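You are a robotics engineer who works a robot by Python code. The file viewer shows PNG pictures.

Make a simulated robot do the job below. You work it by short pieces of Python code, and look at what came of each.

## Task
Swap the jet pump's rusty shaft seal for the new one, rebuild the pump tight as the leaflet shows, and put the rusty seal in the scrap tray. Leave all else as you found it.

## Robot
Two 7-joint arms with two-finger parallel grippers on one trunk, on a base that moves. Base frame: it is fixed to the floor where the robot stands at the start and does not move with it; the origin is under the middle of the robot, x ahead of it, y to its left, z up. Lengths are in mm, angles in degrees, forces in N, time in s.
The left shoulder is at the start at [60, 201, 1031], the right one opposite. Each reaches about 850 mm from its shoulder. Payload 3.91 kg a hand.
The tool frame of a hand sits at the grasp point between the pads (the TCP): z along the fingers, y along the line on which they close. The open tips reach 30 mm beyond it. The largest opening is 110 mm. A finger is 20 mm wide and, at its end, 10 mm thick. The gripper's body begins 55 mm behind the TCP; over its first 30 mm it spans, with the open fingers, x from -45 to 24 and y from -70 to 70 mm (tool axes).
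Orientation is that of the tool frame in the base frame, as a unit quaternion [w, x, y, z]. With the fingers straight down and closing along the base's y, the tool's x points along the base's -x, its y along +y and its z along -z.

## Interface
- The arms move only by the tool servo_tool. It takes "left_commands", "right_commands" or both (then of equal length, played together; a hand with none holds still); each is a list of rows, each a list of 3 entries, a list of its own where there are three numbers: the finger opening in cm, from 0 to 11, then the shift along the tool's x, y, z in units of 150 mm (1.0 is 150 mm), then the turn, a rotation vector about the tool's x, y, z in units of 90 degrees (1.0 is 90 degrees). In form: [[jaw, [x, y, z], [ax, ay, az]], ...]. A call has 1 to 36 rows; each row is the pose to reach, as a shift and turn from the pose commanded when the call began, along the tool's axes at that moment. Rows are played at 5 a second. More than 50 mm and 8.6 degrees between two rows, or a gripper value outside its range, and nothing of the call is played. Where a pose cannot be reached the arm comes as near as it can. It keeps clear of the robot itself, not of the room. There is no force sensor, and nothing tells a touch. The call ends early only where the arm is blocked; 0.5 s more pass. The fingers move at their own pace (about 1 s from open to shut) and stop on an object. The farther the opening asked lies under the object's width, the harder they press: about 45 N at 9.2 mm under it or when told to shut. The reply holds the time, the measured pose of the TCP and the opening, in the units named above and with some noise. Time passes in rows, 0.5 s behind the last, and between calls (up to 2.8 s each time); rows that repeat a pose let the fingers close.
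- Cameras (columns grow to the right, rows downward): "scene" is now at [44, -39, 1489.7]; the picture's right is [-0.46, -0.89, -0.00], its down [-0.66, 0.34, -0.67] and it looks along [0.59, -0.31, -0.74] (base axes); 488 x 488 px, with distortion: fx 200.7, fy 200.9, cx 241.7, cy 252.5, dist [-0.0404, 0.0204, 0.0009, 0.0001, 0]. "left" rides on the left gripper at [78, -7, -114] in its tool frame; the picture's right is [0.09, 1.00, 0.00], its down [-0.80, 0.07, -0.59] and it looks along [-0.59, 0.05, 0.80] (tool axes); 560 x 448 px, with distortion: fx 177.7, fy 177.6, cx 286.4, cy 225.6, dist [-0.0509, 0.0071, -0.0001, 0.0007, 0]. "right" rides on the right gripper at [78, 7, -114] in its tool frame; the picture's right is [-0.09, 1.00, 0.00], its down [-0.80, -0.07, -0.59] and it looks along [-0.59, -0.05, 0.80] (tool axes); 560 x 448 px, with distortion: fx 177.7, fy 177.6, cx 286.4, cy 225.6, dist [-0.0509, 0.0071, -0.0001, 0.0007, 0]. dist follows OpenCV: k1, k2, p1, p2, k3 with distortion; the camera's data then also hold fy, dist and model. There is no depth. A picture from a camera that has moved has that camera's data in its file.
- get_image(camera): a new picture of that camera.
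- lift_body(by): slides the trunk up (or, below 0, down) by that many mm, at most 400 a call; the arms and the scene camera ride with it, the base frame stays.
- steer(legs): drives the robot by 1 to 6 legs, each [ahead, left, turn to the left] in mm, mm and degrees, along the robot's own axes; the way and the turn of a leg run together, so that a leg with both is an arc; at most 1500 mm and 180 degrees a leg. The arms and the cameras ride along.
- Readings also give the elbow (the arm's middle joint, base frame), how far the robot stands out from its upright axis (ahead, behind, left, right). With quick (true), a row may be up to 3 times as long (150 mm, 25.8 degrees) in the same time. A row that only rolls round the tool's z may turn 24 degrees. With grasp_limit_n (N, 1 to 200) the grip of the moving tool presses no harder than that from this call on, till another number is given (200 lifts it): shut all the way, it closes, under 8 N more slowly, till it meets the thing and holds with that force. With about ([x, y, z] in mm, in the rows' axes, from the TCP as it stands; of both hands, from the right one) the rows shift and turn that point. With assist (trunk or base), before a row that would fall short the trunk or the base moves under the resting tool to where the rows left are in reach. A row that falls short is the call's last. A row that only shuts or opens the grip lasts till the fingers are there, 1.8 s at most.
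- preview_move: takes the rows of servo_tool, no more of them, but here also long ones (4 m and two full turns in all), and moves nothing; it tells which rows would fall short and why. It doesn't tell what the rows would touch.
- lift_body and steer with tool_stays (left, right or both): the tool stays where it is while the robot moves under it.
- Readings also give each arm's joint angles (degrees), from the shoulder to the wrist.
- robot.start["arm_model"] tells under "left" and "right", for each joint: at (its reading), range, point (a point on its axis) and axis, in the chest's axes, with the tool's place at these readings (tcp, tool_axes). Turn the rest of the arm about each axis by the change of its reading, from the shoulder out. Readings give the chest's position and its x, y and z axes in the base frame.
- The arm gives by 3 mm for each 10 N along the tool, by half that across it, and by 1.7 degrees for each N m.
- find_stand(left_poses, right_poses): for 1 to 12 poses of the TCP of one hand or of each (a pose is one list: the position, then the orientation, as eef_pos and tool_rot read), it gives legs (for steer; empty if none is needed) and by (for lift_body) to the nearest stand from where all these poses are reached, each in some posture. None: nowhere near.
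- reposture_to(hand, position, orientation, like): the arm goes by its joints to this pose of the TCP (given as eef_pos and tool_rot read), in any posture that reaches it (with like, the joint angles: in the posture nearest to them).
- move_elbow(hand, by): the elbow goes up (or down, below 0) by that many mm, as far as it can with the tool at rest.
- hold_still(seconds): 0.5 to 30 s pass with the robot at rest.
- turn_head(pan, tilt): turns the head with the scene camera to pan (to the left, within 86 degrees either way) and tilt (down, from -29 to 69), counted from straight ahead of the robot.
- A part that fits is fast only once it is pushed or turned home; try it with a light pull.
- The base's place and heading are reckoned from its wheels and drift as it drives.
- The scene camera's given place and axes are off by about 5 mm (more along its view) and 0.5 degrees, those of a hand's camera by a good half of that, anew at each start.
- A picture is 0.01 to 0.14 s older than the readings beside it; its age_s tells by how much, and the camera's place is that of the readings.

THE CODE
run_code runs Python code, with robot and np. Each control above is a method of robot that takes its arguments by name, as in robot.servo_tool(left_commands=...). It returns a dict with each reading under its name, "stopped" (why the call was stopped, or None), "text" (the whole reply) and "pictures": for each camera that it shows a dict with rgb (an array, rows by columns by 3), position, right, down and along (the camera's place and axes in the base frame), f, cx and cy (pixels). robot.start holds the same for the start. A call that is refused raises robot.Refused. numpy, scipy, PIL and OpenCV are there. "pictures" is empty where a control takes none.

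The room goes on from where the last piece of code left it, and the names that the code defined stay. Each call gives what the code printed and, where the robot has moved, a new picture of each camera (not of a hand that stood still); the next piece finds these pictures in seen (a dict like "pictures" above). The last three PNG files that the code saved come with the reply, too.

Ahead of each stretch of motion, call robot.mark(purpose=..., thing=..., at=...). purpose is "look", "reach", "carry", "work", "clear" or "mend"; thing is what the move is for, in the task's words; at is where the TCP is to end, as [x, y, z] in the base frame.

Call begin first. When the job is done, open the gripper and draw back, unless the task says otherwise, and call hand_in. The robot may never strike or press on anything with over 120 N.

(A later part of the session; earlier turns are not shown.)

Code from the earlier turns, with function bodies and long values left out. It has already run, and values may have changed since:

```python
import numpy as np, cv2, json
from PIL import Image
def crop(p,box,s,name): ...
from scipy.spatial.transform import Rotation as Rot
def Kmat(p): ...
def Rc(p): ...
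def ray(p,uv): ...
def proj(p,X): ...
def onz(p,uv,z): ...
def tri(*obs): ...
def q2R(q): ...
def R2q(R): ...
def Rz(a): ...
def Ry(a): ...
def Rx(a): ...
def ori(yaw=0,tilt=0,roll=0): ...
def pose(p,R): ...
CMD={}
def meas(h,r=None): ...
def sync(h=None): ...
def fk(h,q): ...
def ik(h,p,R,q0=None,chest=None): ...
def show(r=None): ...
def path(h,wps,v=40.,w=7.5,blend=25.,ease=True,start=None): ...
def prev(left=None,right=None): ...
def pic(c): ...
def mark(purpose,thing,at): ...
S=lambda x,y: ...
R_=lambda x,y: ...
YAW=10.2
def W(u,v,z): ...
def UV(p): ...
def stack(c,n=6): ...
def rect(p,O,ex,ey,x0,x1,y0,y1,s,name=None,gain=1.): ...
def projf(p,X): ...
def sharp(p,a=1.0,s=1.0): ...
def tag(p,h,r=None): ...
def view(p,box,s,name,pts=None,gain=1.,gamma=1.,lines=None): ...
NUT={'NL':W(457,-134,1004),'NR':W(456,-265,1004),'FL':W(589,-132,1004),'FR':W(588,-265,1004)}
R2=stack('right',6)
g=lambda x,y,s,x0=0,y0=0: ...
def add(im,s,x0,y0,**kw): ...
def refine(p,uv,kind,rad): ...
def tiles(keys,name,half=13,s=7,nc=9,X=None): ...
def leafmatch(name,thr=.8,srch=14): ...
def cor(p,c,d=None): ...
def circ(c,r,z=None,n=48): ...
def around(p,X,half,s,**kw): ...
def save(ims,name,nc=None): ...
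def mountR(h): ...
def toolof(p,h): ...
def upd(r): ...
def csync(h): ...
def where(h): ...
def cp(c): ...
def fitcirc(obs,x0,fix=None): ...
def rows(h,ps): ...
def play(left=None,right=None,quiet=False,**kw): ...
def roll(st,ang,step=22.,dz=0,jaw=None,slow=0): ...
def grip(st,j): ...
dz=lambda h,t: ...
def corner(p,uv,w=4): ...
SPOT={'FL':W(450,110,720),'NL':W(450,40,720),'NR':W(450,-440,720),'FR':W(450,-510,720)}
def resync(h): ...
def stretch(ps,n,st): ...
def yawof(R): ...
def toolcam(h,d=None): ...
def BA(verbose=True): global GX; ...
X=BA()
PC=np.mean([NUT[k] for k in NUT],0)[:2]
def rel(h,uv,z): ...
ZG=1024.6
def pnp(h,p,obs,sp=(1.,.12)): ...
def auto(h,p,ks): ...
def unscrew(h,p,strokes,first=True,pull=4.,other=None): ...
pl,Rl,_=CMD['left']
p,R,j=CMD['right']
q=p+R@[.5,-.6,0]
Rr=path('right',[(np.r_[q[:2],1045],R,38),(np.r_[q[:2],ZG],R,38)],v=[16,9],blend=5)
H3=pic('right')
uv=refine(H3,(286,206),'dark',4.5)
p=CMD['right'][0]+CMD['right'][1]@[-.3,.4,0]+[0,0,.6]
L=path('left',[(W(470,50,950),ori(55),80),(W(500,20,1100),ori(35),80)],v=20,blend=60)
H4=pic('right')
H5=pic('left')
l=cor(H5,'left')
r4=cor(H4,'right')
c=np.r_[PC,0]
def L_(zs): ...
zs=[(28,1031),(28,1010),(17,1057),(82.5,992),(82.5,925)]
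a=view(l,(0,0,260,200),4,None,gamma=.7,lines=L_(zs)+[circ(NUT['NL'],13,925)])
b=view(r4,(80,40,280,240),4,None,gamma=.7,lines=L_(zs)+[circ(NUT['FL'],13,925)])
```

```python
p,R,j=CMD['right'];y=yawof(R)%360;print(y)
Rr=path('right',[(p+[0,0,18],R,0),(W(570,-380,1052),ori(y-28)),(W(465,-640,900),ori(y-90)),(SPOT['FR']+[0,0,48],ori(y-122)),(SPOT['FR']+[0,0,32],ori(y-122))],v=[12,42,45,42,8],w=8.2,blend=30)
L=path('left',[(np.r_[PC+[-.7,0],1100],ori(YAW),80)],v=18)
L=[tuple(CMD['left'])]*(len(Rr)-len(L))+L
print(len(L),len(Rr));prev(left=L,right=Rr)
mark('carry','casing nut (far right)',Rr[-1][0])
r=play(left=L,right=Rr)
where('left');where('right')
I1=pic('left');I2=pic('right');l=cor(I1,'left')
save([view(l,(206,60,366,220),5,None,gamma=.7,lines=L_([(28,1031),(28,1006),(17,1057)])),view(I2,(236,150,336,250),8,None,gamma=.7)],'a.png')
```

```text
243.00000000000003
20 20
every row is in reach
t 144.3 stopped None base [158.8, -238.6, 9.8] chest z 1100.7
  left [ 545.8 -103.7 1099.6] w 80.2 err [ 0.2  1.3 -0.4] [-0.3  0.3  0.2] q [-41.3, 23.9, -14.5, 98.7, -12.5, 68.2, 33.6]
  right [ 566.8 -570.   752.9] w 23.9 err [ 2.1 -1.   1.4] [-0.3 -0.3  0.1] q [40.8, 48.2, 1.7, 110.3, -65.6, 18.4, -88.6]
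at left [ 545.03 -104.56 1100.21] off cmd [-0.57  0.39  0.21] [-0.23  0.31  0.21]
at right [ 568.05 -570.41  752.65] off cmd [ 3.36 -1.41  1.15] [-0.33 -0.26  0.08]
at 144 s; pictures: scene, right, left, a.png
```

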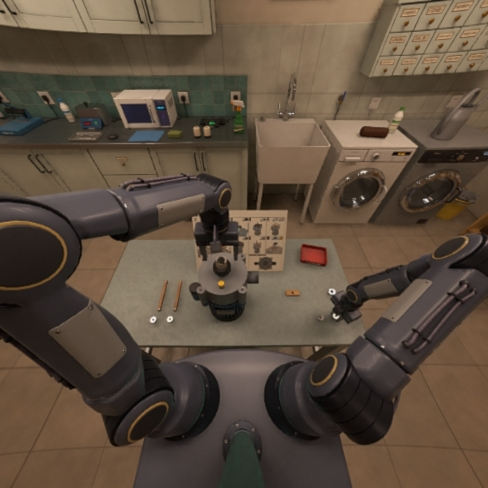

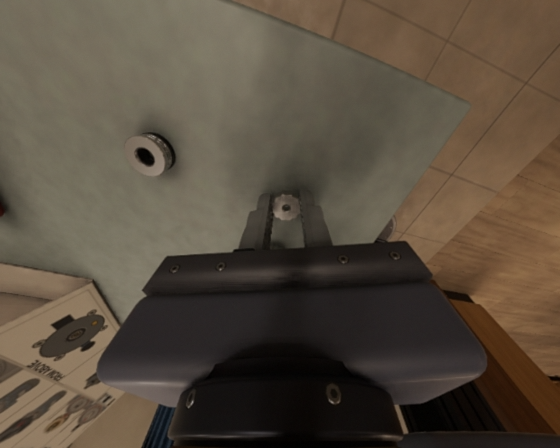

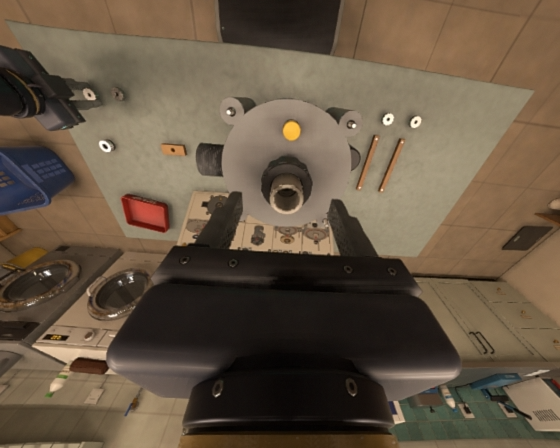

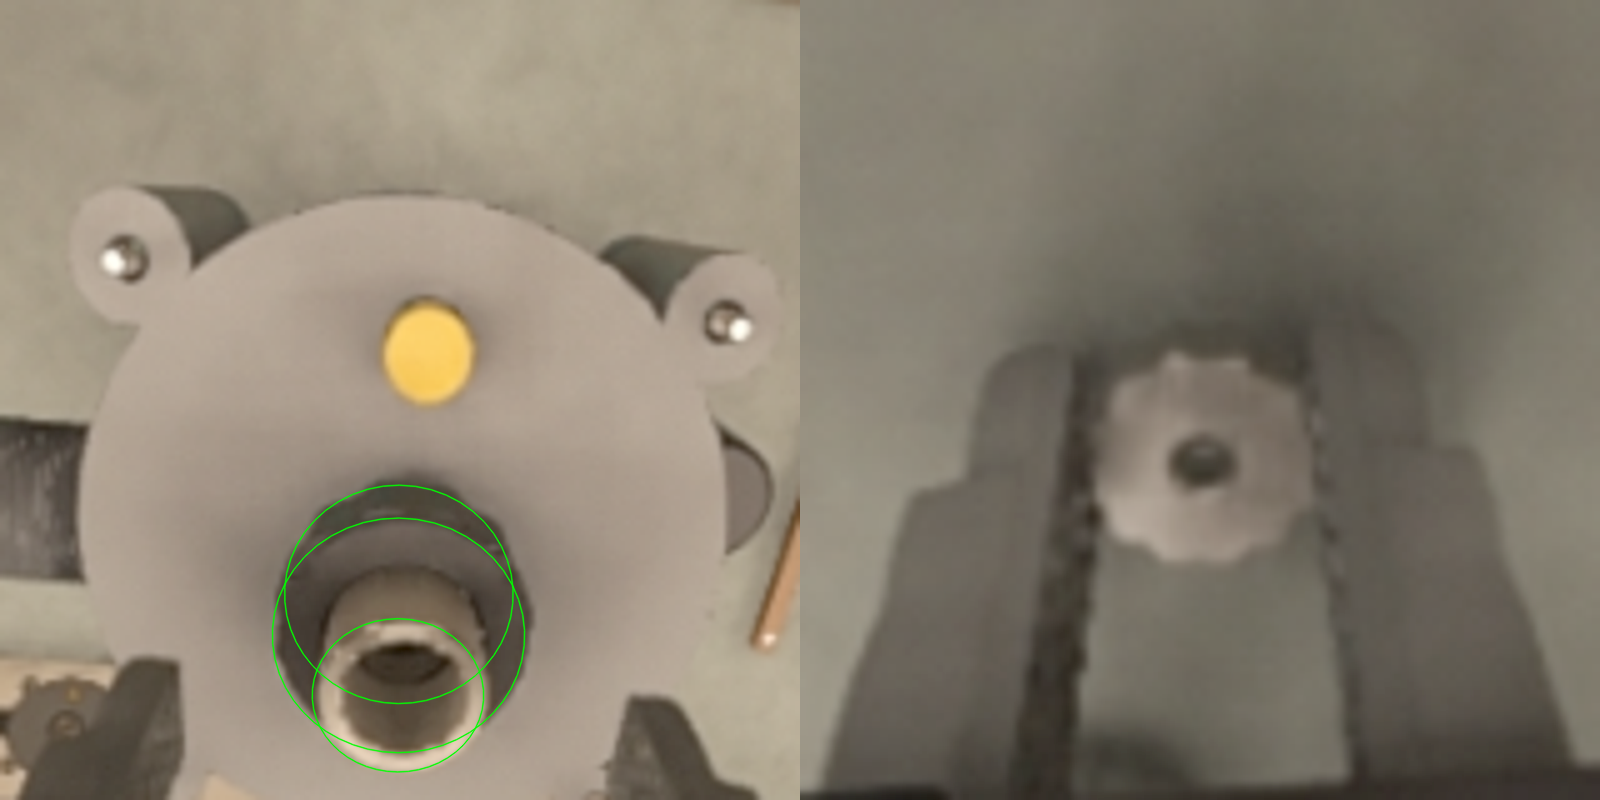

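```python
d=rel('left',g(403,696,5,206,60),43.);print(d)
SPOT['FR']=np.r_[567.4,-570.2,720]
pr,Rr_,_=CMD['right']
Rr=[(pr+[0,0,1.5],Rr_,40)]*3+path('right',[(pr+[0,0,45],Rr_,40)],v=25,start=(pr+[0,0,1.5],Rr_,40))
p,R,j=CMD['left'];q=p+R@[d[0],d[1],0]
L=path('left',[(np.r_[q[:2],1070],R,76),(np.r_[q[:2],1036],R,76)],v=[20,14],blend=5)
mark('reach','pump casing',L[-1][0])
play(left=L,right=Rr)
play(left=grip(CMD['left'],0));where('left')
J1=pic('left');CAS=[CMD['left'][0].copy(),CMD['left'][1].copy()]
mark('carry','pump casing',W(520,120,1160))
p,R,j=CMD['left']
play(left=[(p+[0,0,z],R,0) for z in(3,7,12,18)]);where('left')
J2=pic('left');save([view(E,(146,40,426,260),3,None,gamma=.7) for E in(J1,J2)],'a.png')
```

```text
[-0.56  0.54 43.  ]
t 146.4 stopped None base [158.8, -238.6, 9.8] chest z 1100.7
  left [ 546.4 -104.7 1036.7] w 76.0 err [ 0.3 -0.4  0.7] [ 0.  -0.1  0.1] q [-38.9, 28.6, -14.9, 105.1, -13.1, 56.5, 33.8]
  right [ 568.2 -569.1  796.7] w 40.0 err [ 3.5 -0.1  0.2] [ 0.2 -0.1 -0.1] q [44.2, 41.2, 8.3, 112.9, -59.2, 24.4, -95.4]
t 147.6 stopped None base [158.8, -238.6, 9.8] chest z 1100.7
  left [ 546.5 -104.9 1036.8] w 57.9 err [ 0.4 -0.6  0.8] [-0.5 -0.   0.1] q [-38.6, 28.5, -14.8, 105.0, -12.8, 56.4, 33.5]
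  right [ 568.  -568.9  796.8] w 40.0 err [3.3 0.1 0.3] [ 0.2 -0.1 -0.1] q [44.2, 41.2, 8.2, 112.9, -59.2, 24.3, -95.3]
at left [ 545.89 -104.42 1036.33] off cmd [-0.17 -0.09  0.33] [-0.49 -0.15  0.1 ]
t 148.9 stopped None base [158.8, -238.6, 9.8] chest z 1099.3
  left [ 545.5 -103.7 1053.4] w 57.9 err [-0.6  0.6 -0.6] [-0.5 -0.   0.1] q [-39.3, 26.9, -14.6, 103.7, -12.8, 59.5, 33.6]
  right [ 567.6 -568.5  795.6] w 40.0 err [ 2.9  0.5 -0.9] [ 0.2 -0.1 -0.1] q [44.2, 41.1, 8.2, 113.0, -59.3, 24.3, -95.2]
at left [ 546.2  -103.75 1053.62] off cmd [ 0.14  0.58 -0.38] [-0.47 -0.06  0.13]
at 149 s; pictures: scene, right, left, a.png
```

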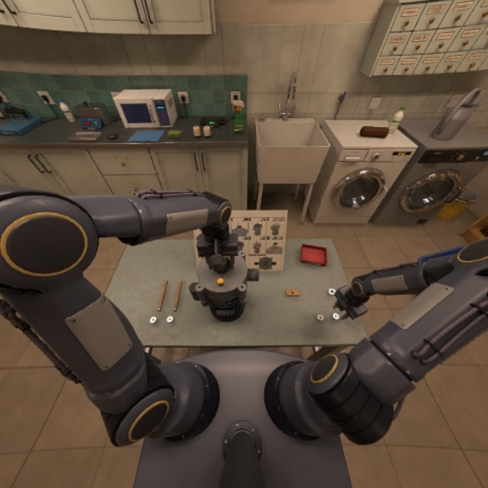

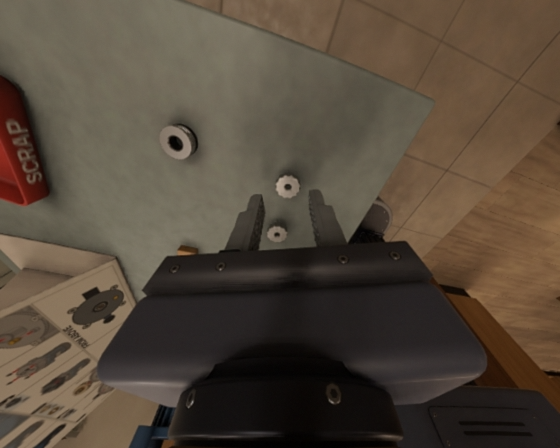

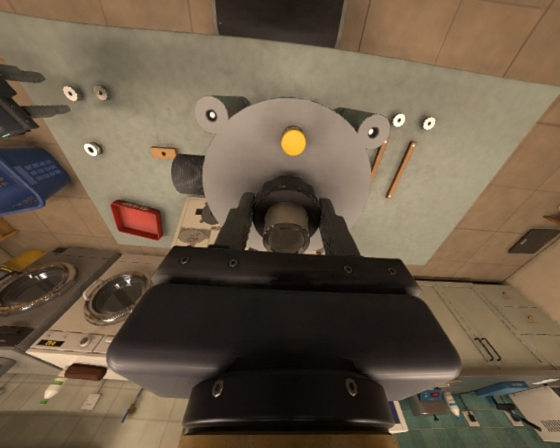

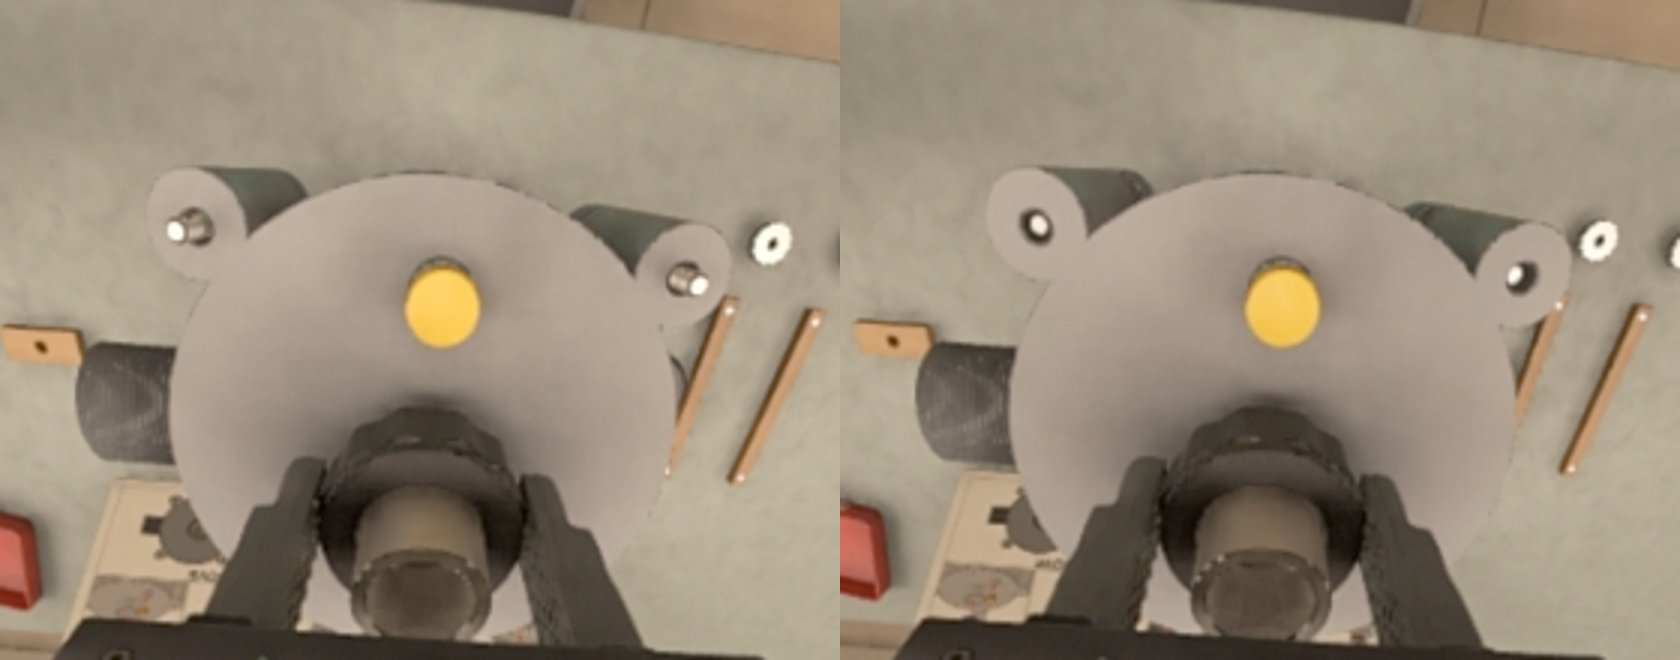

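```python
resync('right')
p,R,j=CMD['left']
L=path('left',[(CAS[0]+[0,0,96],R,0)],v=13)
Rall=path('right',[(W(470,-600,940),ori(60),60),(W(515,-440,1040),ori(-5),60)],w=8.1,blend=60);print(len(L),len(Rall))
play(left=L,right=Rall[:len(L)]);where('left')
J3=pic('left');J3r=pic('right');J3s=pic('scene');CASUP=CMD['left'][0].copy()
L2=path('left',[(CAS[0]+[0,0,112],R,0),(W(515,90,1148),R,0)],v=[16,40],blend=15);rest=Rall[len(L):]
play(left=L2,right=stretch(rest,max(len(rest),len(L2)),CMD['right']));where('left');where('right')
K1=pic('right');K2=pic('left');K3=pic('scene')
view(J3,(146,40,426,260),4,'a.png',gamma=.7)
view(K1,(340,40,560,300),5,'b.png',gamma=.7)
view(K3,(180,240,280,330),10,'c.png',gamma=.7);
```

```text
resync right [ 3.62  0.7  -0.55] [ 0.2  -0.09  0.03]
7 17
t 151.4 stopped None base [158.8, -238.6, 9.8] chest z 1099.3
  left [ 546.1 -103.5 1131.1] w 57.9 err [ 0.   0.8 -0.9] [-0.5 -0.   0.1] q [-41.7, 21.9, -13.6, 95.2, -12.6, 73.5, 33.7]
  right [ 567.3 -514.7  918.9] w 59.8 err [-1.5  1.8  1.3] [-0.4 -0.1  0.2] q [29.3, 21.5, 7.0, 119.9, -37.7, 36.3, -52.3]
at left [ 546.01 -103.99 1132.51] off cmd [-0.06  0.34  0.51] [-0.45 -0.05  0.07]
t 154.6 stopped None base [158.8, -238.6, 9.8] chest z 1100.0
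  left [ 493.8  180.1 1144.5] w 57.9 err [ 2.9  0.3 -3.5] [-0.4  0.1  0.1] q [-15.5, 7.0, -27.4, 92.6, -16.7, 77.6, -8.2]
  right [ 582.1 -341.7 1039.9] w 59.8 err [-2.7  0.1 -0.1] [-0.4 -0.2  0.2] q [-6.6, 17.3, 6.6, 111.2, -25.8, 58.8, 42.7]
at left [ 492.71  179.43 1145.7 ] off cmd [ 1.79 -0.35 -2.3 ] [-0.29  0.15  0.07]
at right [ 582.09 -342.39 1040.67] off cmd [-2.68 -0.54  0.67] [-0.38 -0.28  0.15]
at 155 s; pictures: scene, right, left, a.png, b.png, c.png
```

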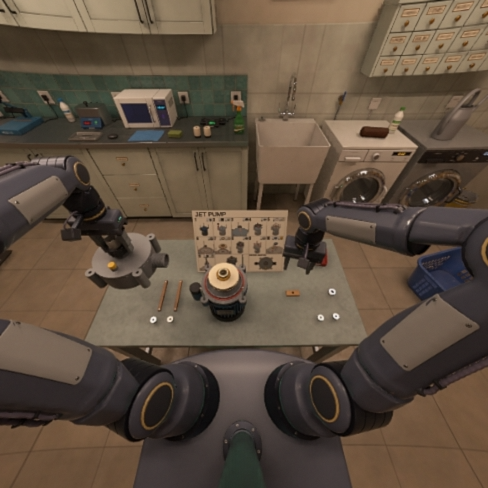

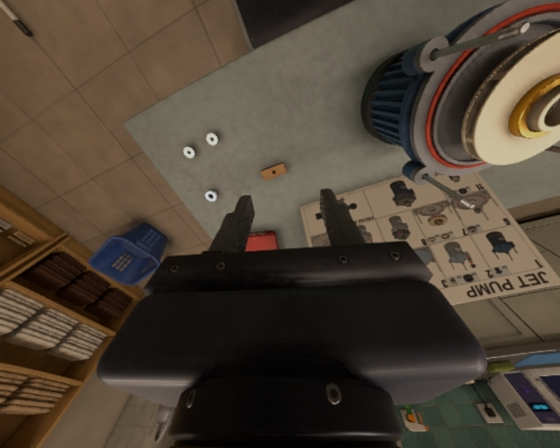

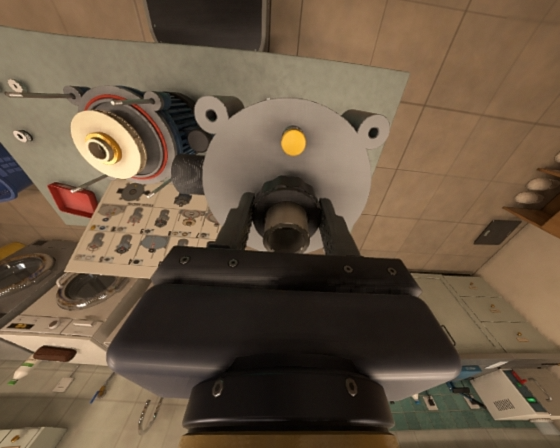

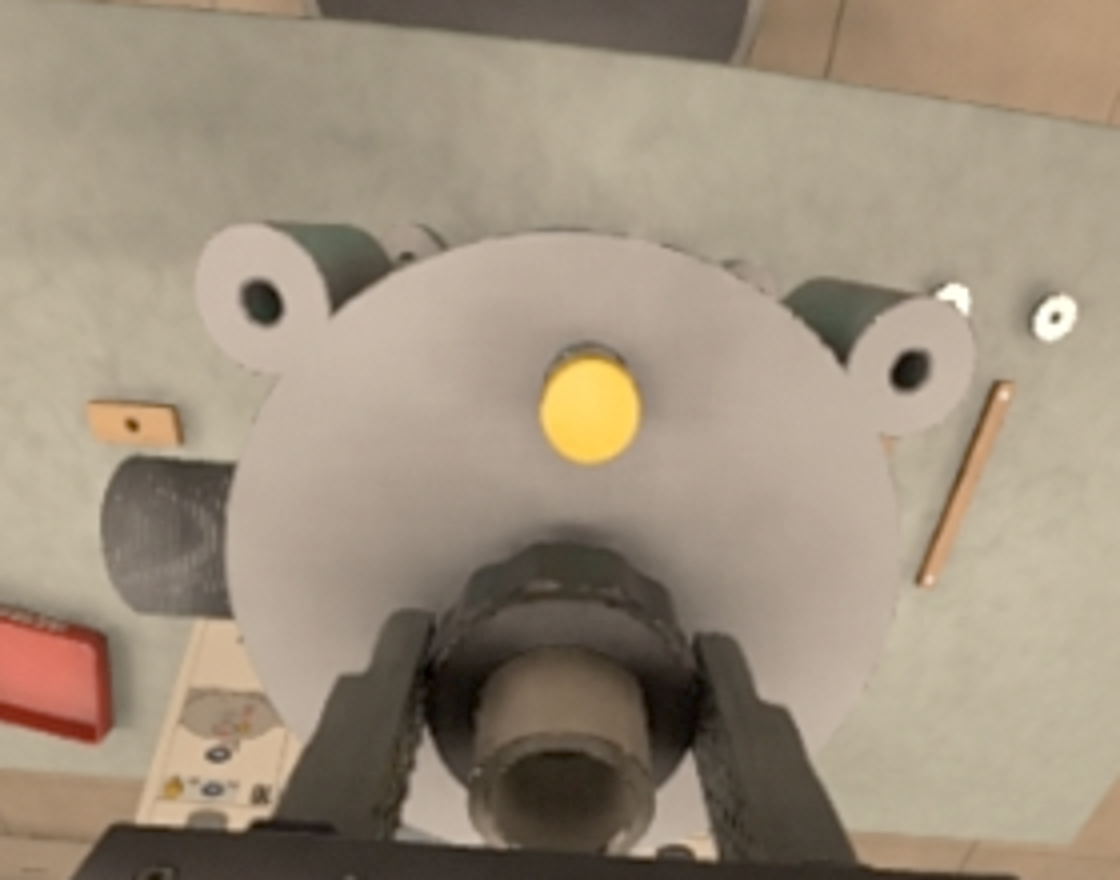

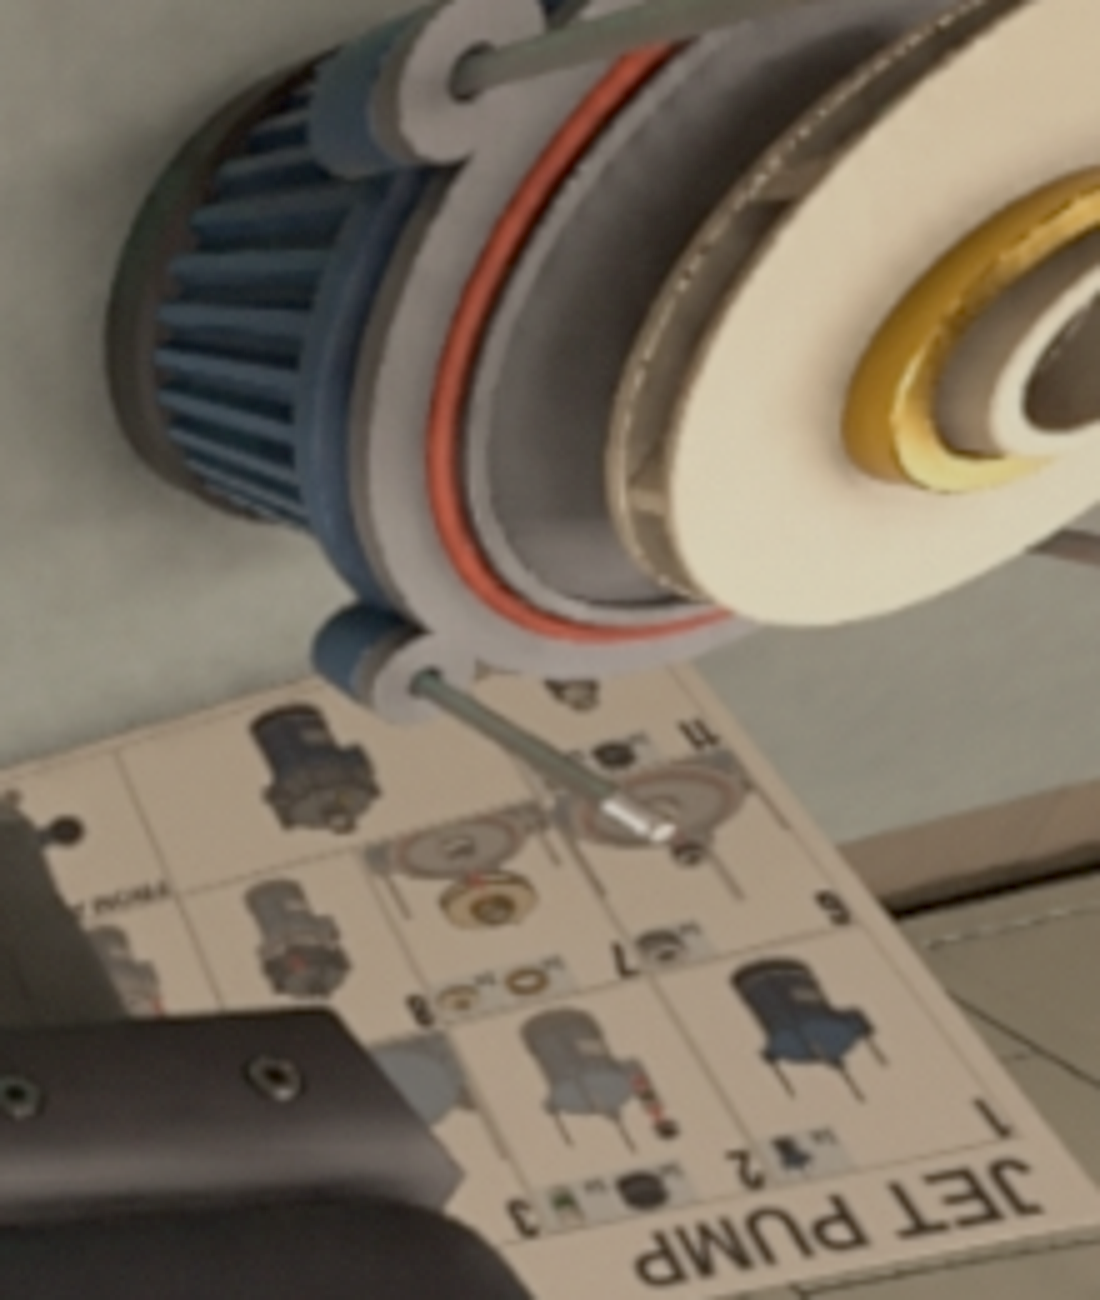

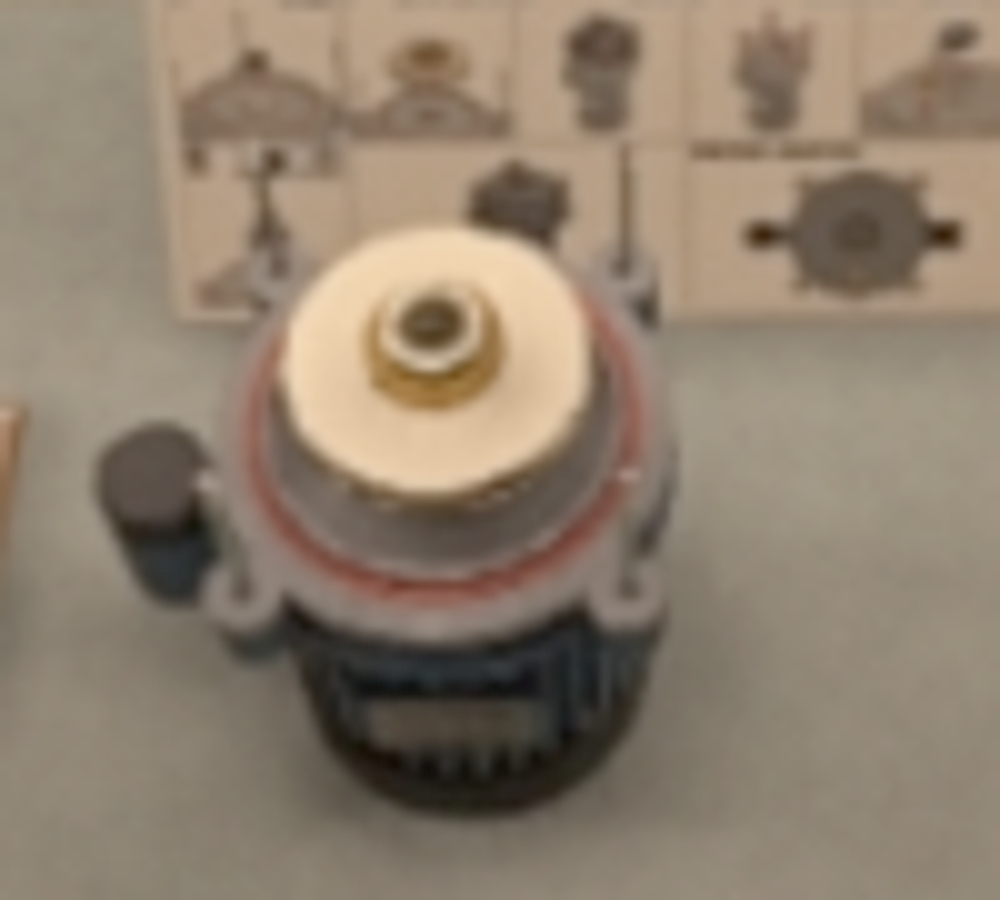

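```python
k1,k2,k3=cor(K1,'right'),cor(K2,'left'),cor(K3,'scene')
view(K2,(55,80,185,205),9,'a.png',gamma=.9)
view(K1,(455,20,560,180),8,'b.png',gamma=.9);
```

```text
at 155 s; pictures: a.png, b.png
```

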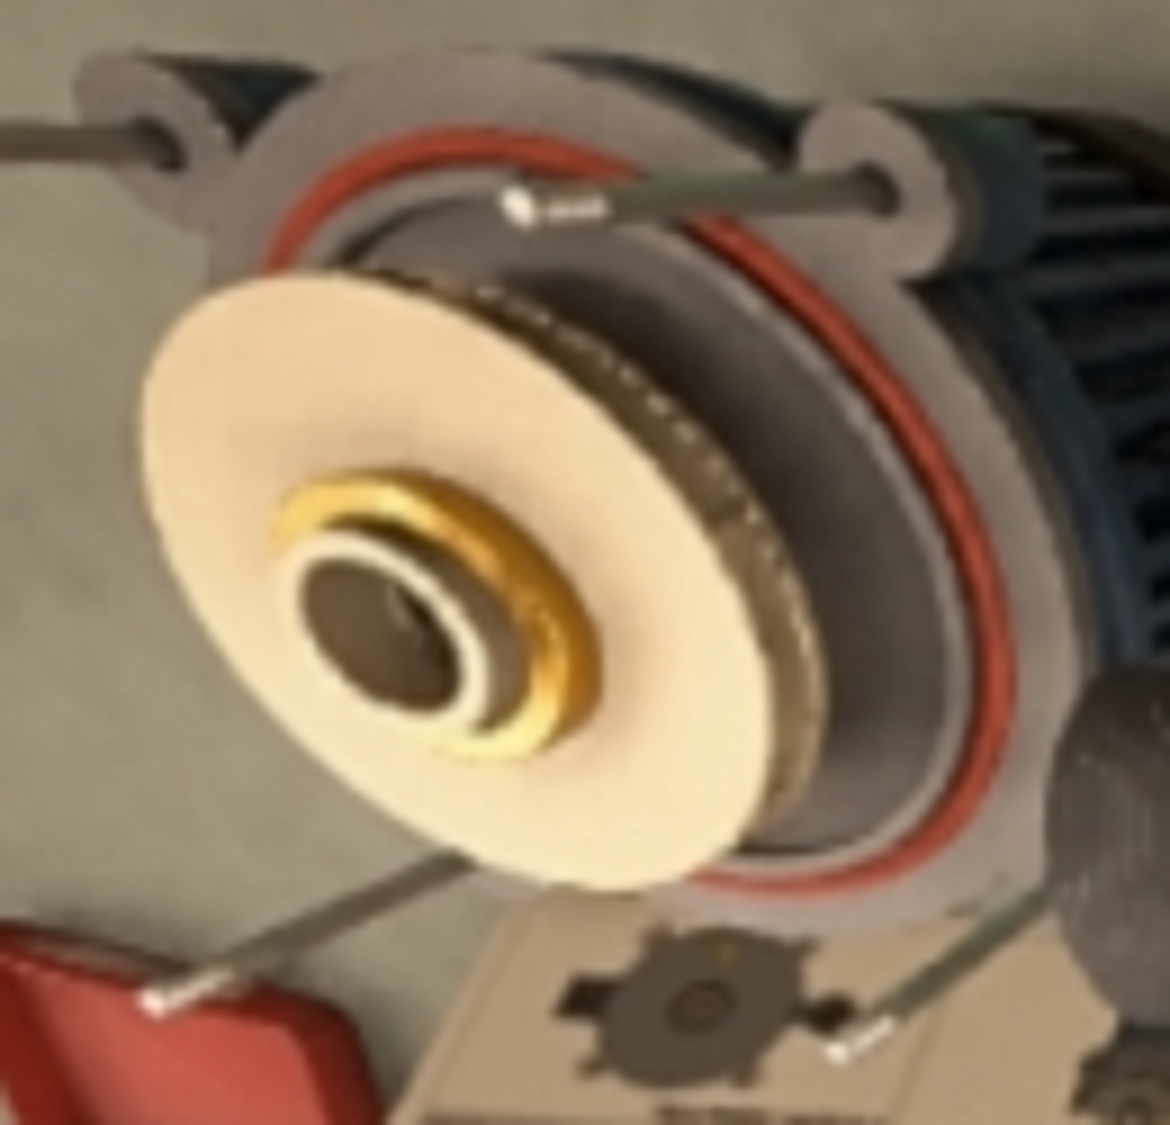

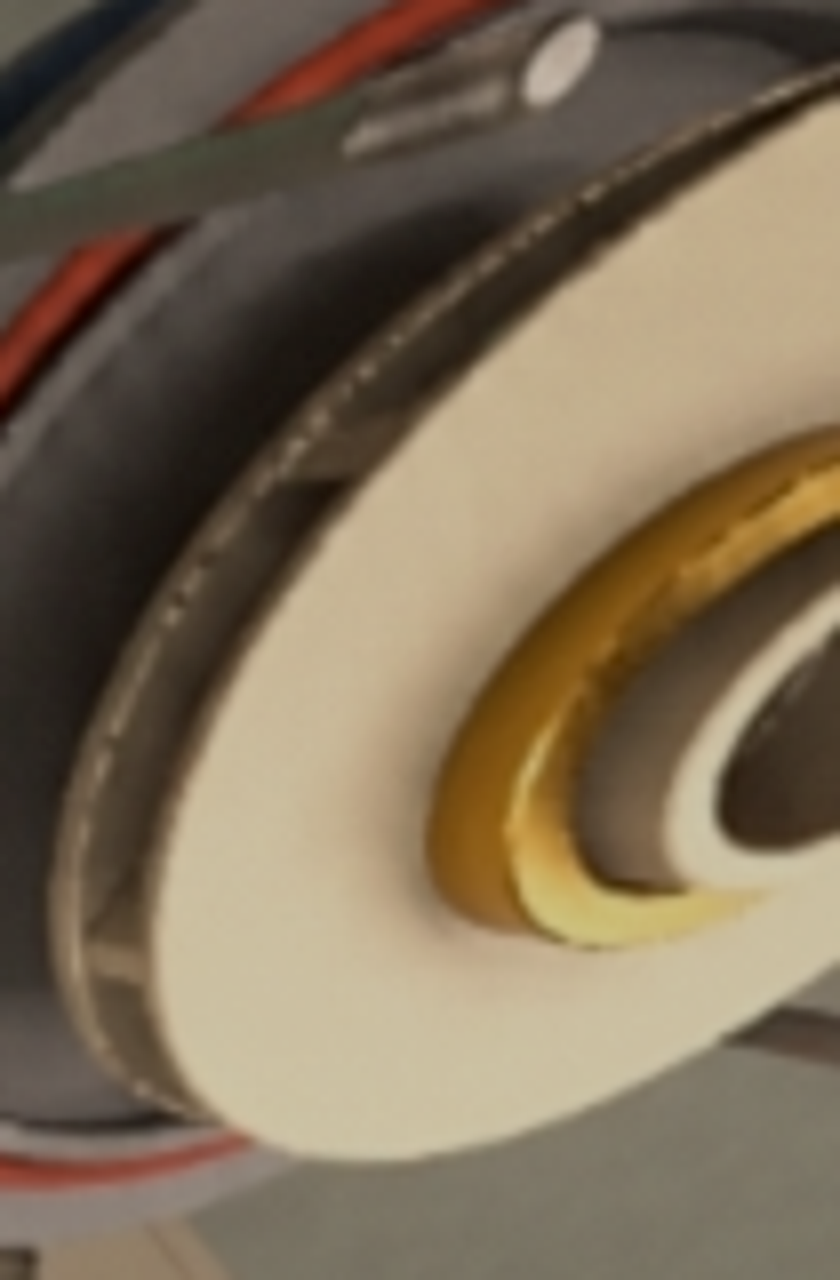

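```python
for k in NUT: X['s'+k]=np.r_[NUT[k][:2],1003.0]
ga=lambda x,y:g(x,y,9,55,80);gb=lambda x,y:g(x,y,8,455,20)
k2,_,_=pnp('left',K2,[('sNL',ga(517,205)),('sFR',ga(152,1001)),('sFL',ga(836,1050))]+auto('left',K2,['seal']))
k1,_,_=pnp('right',K1,[('sNR',gb(561,62)),('sFR',g(660,830,5,340,40))]+auto('right',K1,['seal','key']))
def fc(name,a,b,z,r):
    ob=[(k2,ga(*u)) for u in a]+[(k1,gb(*u)) for u in b];x,f=fitcirc(ob,[*PC,z,r],fix=PC);print(name,x[2:],np.abs(f).max().round(1));return x[2:]
G_={}
G_['disc']=fc('disc top',[(140,420),(300,272),(560,375),(772,700),(620,890),(300,740)],[(156,910),(360,1160),(350,505),(600,265),(720,1042)],965,52)
G_['low']=fc('disc bottom',[(830,690),(740,480),(600,335)],[(50,900),(250,465),(550,205)],950,52)
G_['rb']=fc('ring bottom',[(602,660),(520,525),(400,467)],[(426,840),(520,635),(700,490)],965,22)
G_['rt']=fc('ring top',[(565,690),(500,762),(272,530),(330,480)],[(508,840),(600,948),(650,600)],972,22)
G_['nb']=fc('neck bottom',[(533,670),(470,565)],[(578,820),(660,655)],972,16)
G_['nt']=fc('neck top',[(490,680),(440,737),(340,530),(280,600)],[(665,830),(730,890),(760,660)],980,16)
G_['or']=fc('oring',[(995,680),(480,145),(790,885),(850,345)],[(400,25),(30,345),(100,1175)],923,70)
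print(onz(k2,ga(875,192),921),onz(k2,ga(163,148),921),NUT['NL'],NUT['NR'])
```

```text
pnp left [ 493.59  179.46 1146.69] off cmd [ 2.66 -0.32 -1.31] [-0.19  0.1   0.06] res [-0.   0.  -0.3  0.1  0.1  0.1  0.2 -0.2]
pnp right [ 582.98 -341.98 1041.05] off cmd [-1.8  -0.14  1.05] [-0.33 -0.26  0.06] res [-0.1  0.1  0.3  0.1 -0.  -0.2 -0.2 -0.2]
disc top [970.15  52.05] 1.1
disc bottom [954.52  52.67] 0.9
ring bottom [970.88  23.37] 0.8
ring top [980.12  23.54] 0.4
neck bottom [984.55  21.92] 0.7
neck top [987.77  16.51] 0.8
oring [926.74  68.87] 1.3
[470.72 -52.13 921.  ] [ 493.91 -181.24  921.  ] [ 470.37  -51.7  1004.1 ] [ 493.1  -181.06 1004.1 ]
at 155 s; pictures: none, as the robot has not moved
```

```python
CMD['right'][0]=np.array([582.7,-341.9,1040.7])
Rr=path('right',[(np.r_[PC,1054],ori(-128),48)],w=8.2)
prev(right=Rr)
mark('reach','impeller',np.r_[PC,1011.5])
play(right=Rr);where('right')
M1=pic('right');m1=cor(M1,'right')
view(m1,(176,90,396,260),7,'a.png',gamma=.8,lines=L_([(16.5,988),(23.5,980),(52,970)]),pts=[X['s'+k] for k in NUT]);
```

```text
every row is in reach
t 158.3 stopped None base [158.8, -238.6, 9.8] chest z 1101.0
  left [ 494.2  180.3 1144.3] w 57.9 err [ 3.3  0.5 -3.7] [-0.4  0.1  0.1] q [-15.6, 7.1, -27.4, 92.6, -16.7, 77.6, -8.0]
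  right [ 546.  -104.8 1051.8] w 48.0 err [-0.3  0.2 -2.2] [-0.5  0.2  0.2] q [-60.0, 43.4, -28.1, 89.7, 3.0, 63.3, 172.8]
at right [ 547.11 -103.51 1051.79] off cmd [ 0.81  1.45 -2.21] [-0.51  0.29  0.2 ]
at 158 s; pictures: scene, right, a.png
```

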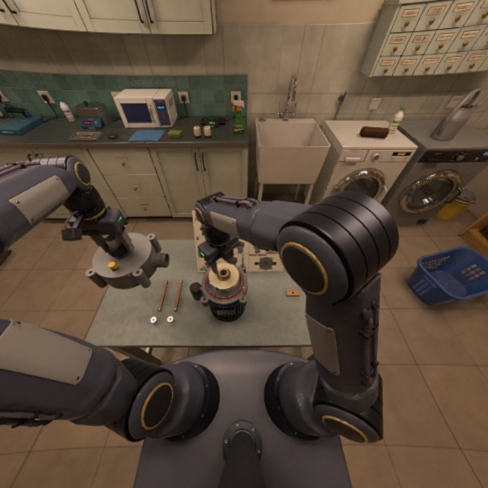

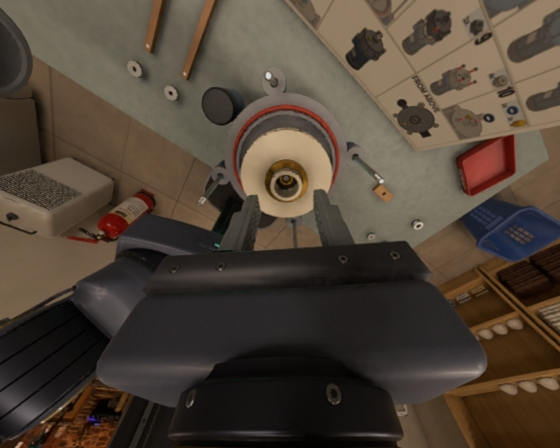

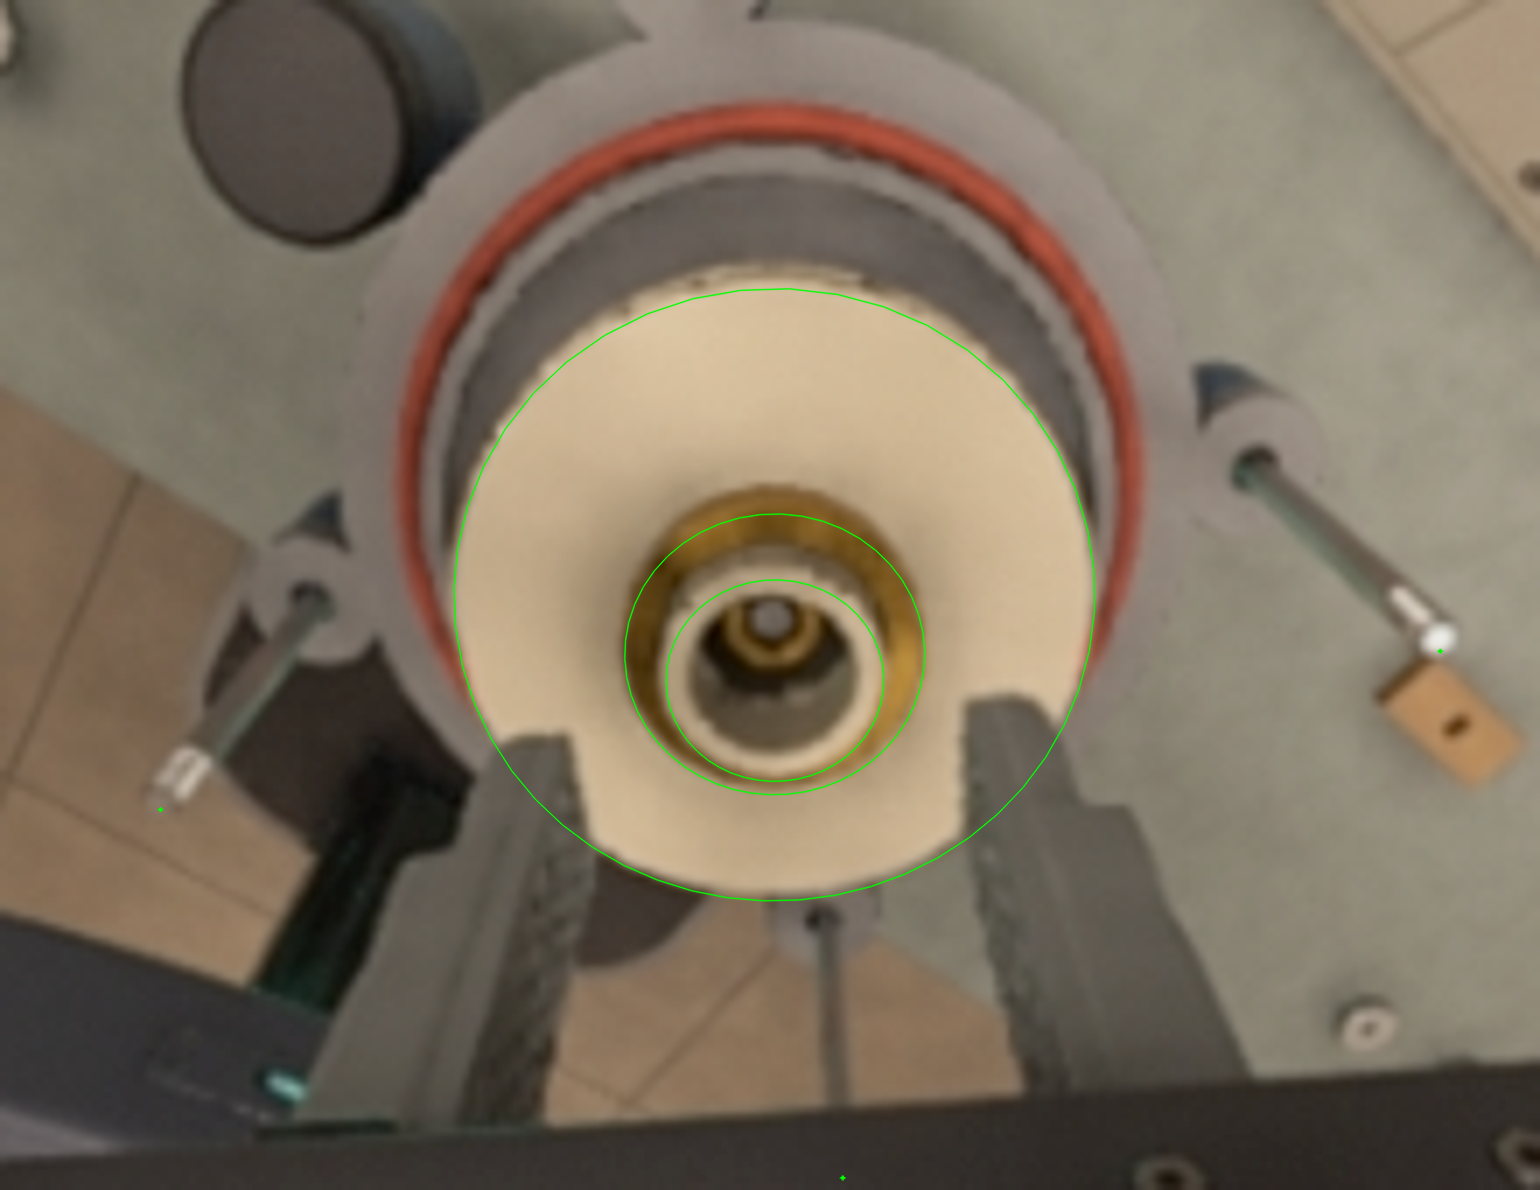

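```python
gm=lambda x,y:g(x,y,7,176,90)
m1,t,R=pnp('right',M1,[('sFR',gm(1438,638)),('sFL',refine(M1,(268,76),'spot',4))]+auto('right',M1,['seal','key','b1n','b2n']))
print(onz(m1,gm(773,675),988)[:2]-PC,'shaft',[(z,(onz(m1,gm(770,617),z)[:2]-PC).round(1)) for z in(960,965,970)])
p,Rc_,j=CMD['right'];off=t-p
tgt=np.r_[PC,1011.3]-off*[.7,.7,1]
Rt=Rot.from_rotvec(-.6*Rot.from_matrix(R@Rc_.T).as_rotvec()).as_matrix()@Rc_
print(tgt)
play(right=path('right',[(tgt+[0,0,15],Rt,46),(tgt,Rt,46)],v=[16,8],blend=5));where('right')
M2=pic('right');m2=cor(M2,'right')
view(m2,(156,70,416,260),6,'a.png',gamma=.8,lines=L_([(16.5,988),(23.5,980),(52,970)]),pts=[X['s'+k] for k in NUT]);
```

```text
pnp right [ 546.63 -104.41 1052.5 ] off cmd [ 0.33  0.54 -1.5 ] [-0.45  0.31  0.  ] res [ 0.1  0.3 -0.  -0.1 -0.2 -0.1 -0.2 -0.1  0.2  0.  -0.  -0.1]
[0.25 0.3 ] shaft [(960, array([-1.4, -0.8])), (965, array([-0. ,  0.6])), (970, array([1.3, 2.1]))]
[ 546.07 -105.34 1012.8 ]
t 159.8 stopped None base [158.8, -238.6, 9.8] chest z 1100.6
  left [ 493.9  180.5 1144.1] w 57.9 err [ 3.   0.7 -3.9] [-0.4  0.1  0.1] q [-15.6, 7.1, -27.4, 92.6, -16.7, 77.7, -8.1]
  right [ 545.7 -104.5 1012.3] w 45.8 err [-0.4  0.8 -0.5] [-0.2 -0.   0.1] q [-65.5, 49.6, -38.3, 93.4, 14.3, 57.0, 164.0]
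at right [ 547.   -104.21 1011.52] off cmd [ 0.93  1.13 -1.28] [-0.23  0.03  0.21]
at 160 s; pictures: scene, right, a.png
```

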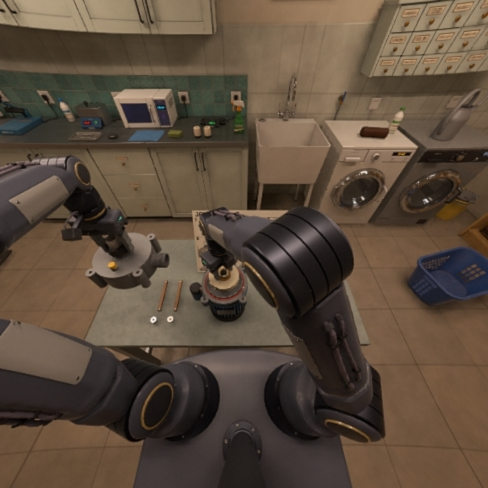

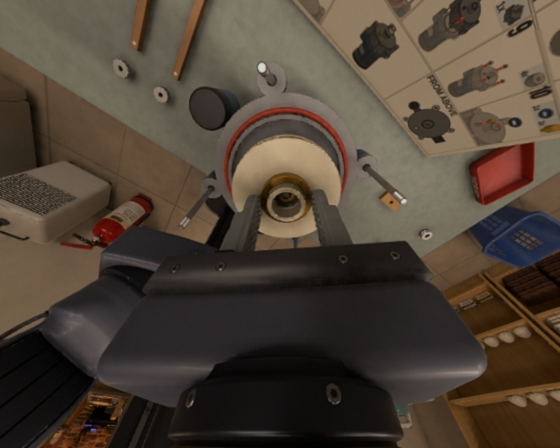

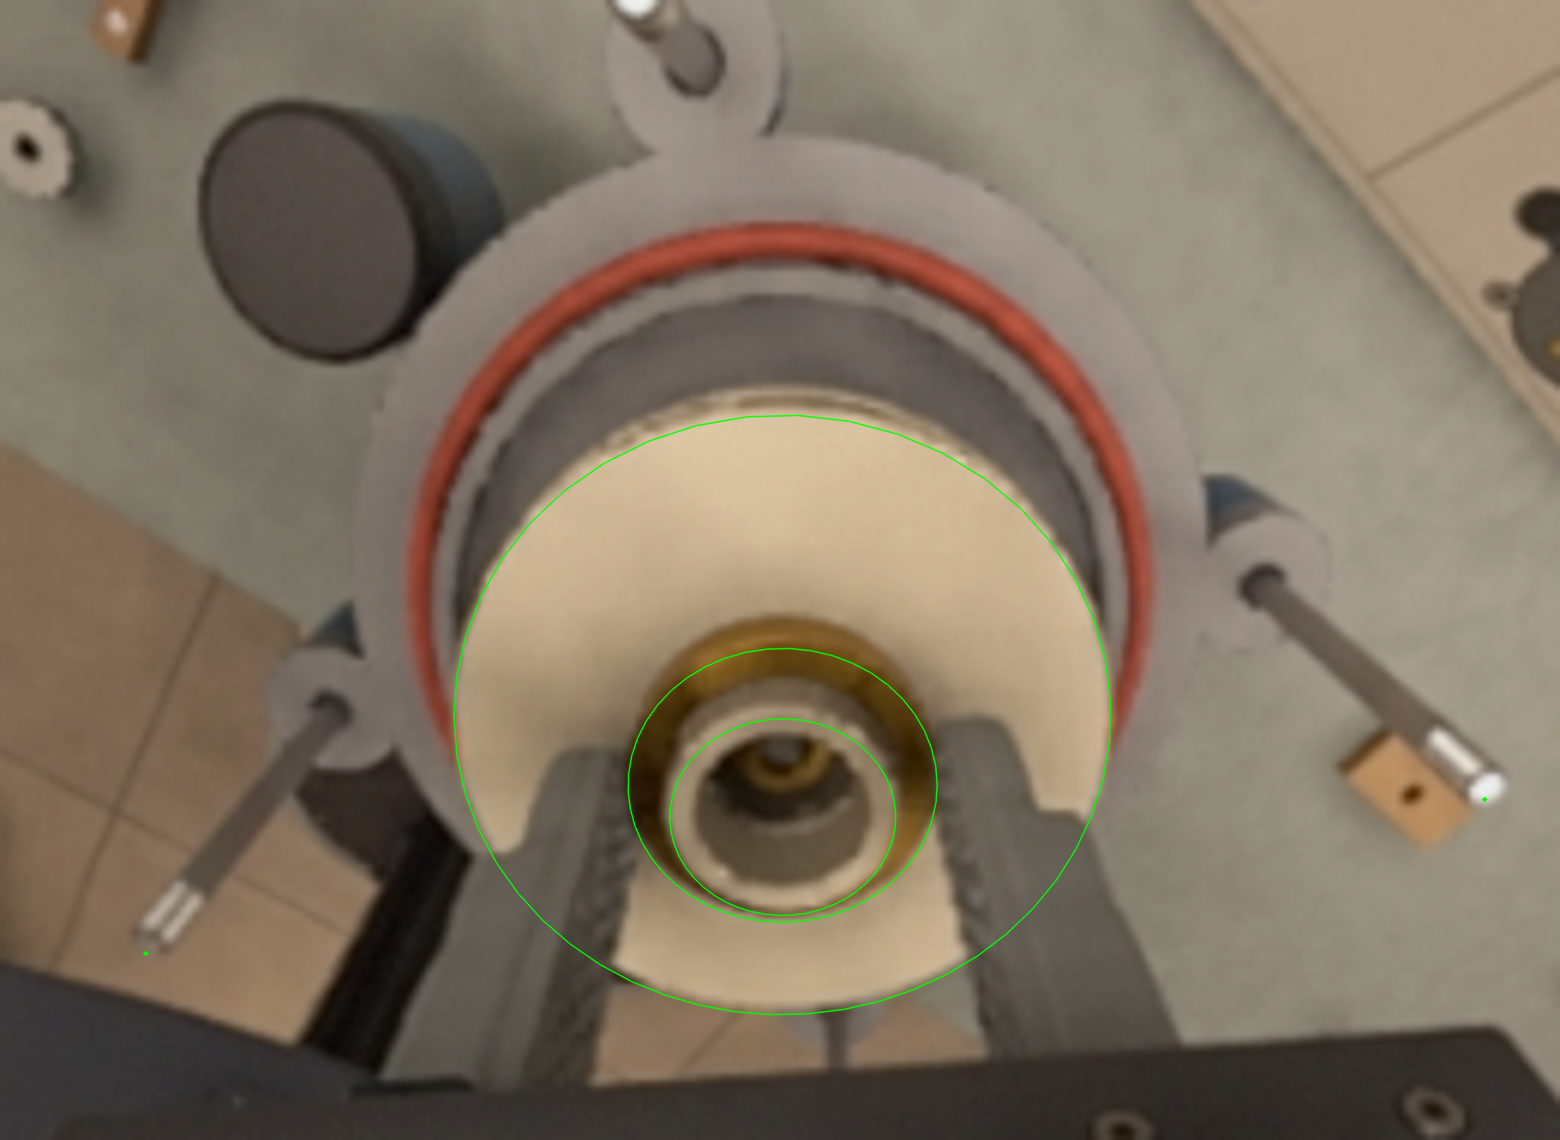

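```python
gm=lambda x,y:g(x,y,6,156,70)
def studs(h,p,ks=('FL','FR','NL','NR')):
    q=cor(p,h);out=[]
    for k in ks:
        u=projf(q,X['s'+k])[0]
        if 6<u[0]<553 and 6<u[1]<235: out.append(('s'+k,refine(p,u,'spot',3.5)))
    return out
m2,t,R=pnp('right',M2,[('sFR',gm(1486,787)),('sFL',refine(M2,(261,67),'spot',5)),('sNL',gm(150,942))]+auto('right',M2,['seal','key','b1n','b2n']))
print('neck in tool',rel('right',gm(783,808),t[2]-988))
mark('work','impeller',CMD['right'][0])
p,R,j=CMD['right'];p=p+[0,0,1011.2-t[2]]
a=[(p,R,j),(p,R,0)];a+=roll(a[-1],30,step=6)
play(right=a)
M3=pic('right');m3=cor(M3,'right');S3=cp('scene')
view(m3,(156,40,436,260),5,'a.png',gamma=.8,pts=[X['s'+k] for k in NUT])
save([view(E,(55,80,185,205),6,None) for E in(K2,pic('left'))],'b.png')
```

```text
pnp right [ 546.38 -104.9  1012.44] off cmd [ 0.31  0.44 -0.36] [-0.12  0.2  -0.01] res [-0.1  0.2  0.2 -0.2 -0.3  0.4 -0.3 -0.3 -0.2 -0.2  0.4  0.2  0.1 -0.1]
neck in tool [ 0.83  0.14 24.44]
t 162.0 stopped None base [158.8, -238.5, 9.8] chest z 1101.6
  left [ 494.3  180.5 1144.1] w 57.9 err [ 3.4  0.7 -3.9] [-0.4  0.1  0.1] q [-15.6, 7.1, -27.4, 92.8, -16.7, 77.4, -8.1]
  right [ 545.8 -104.6 1012.4] w 31.9 err [-0.3  0.7  0.8] [-0.2  0.1 -0.1] q [-61.9, 47.8, -32.6, 93.5, 9.0, 56.0, 138.4]
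at 162 s; pictures: scene, right, a.png, b.png
```

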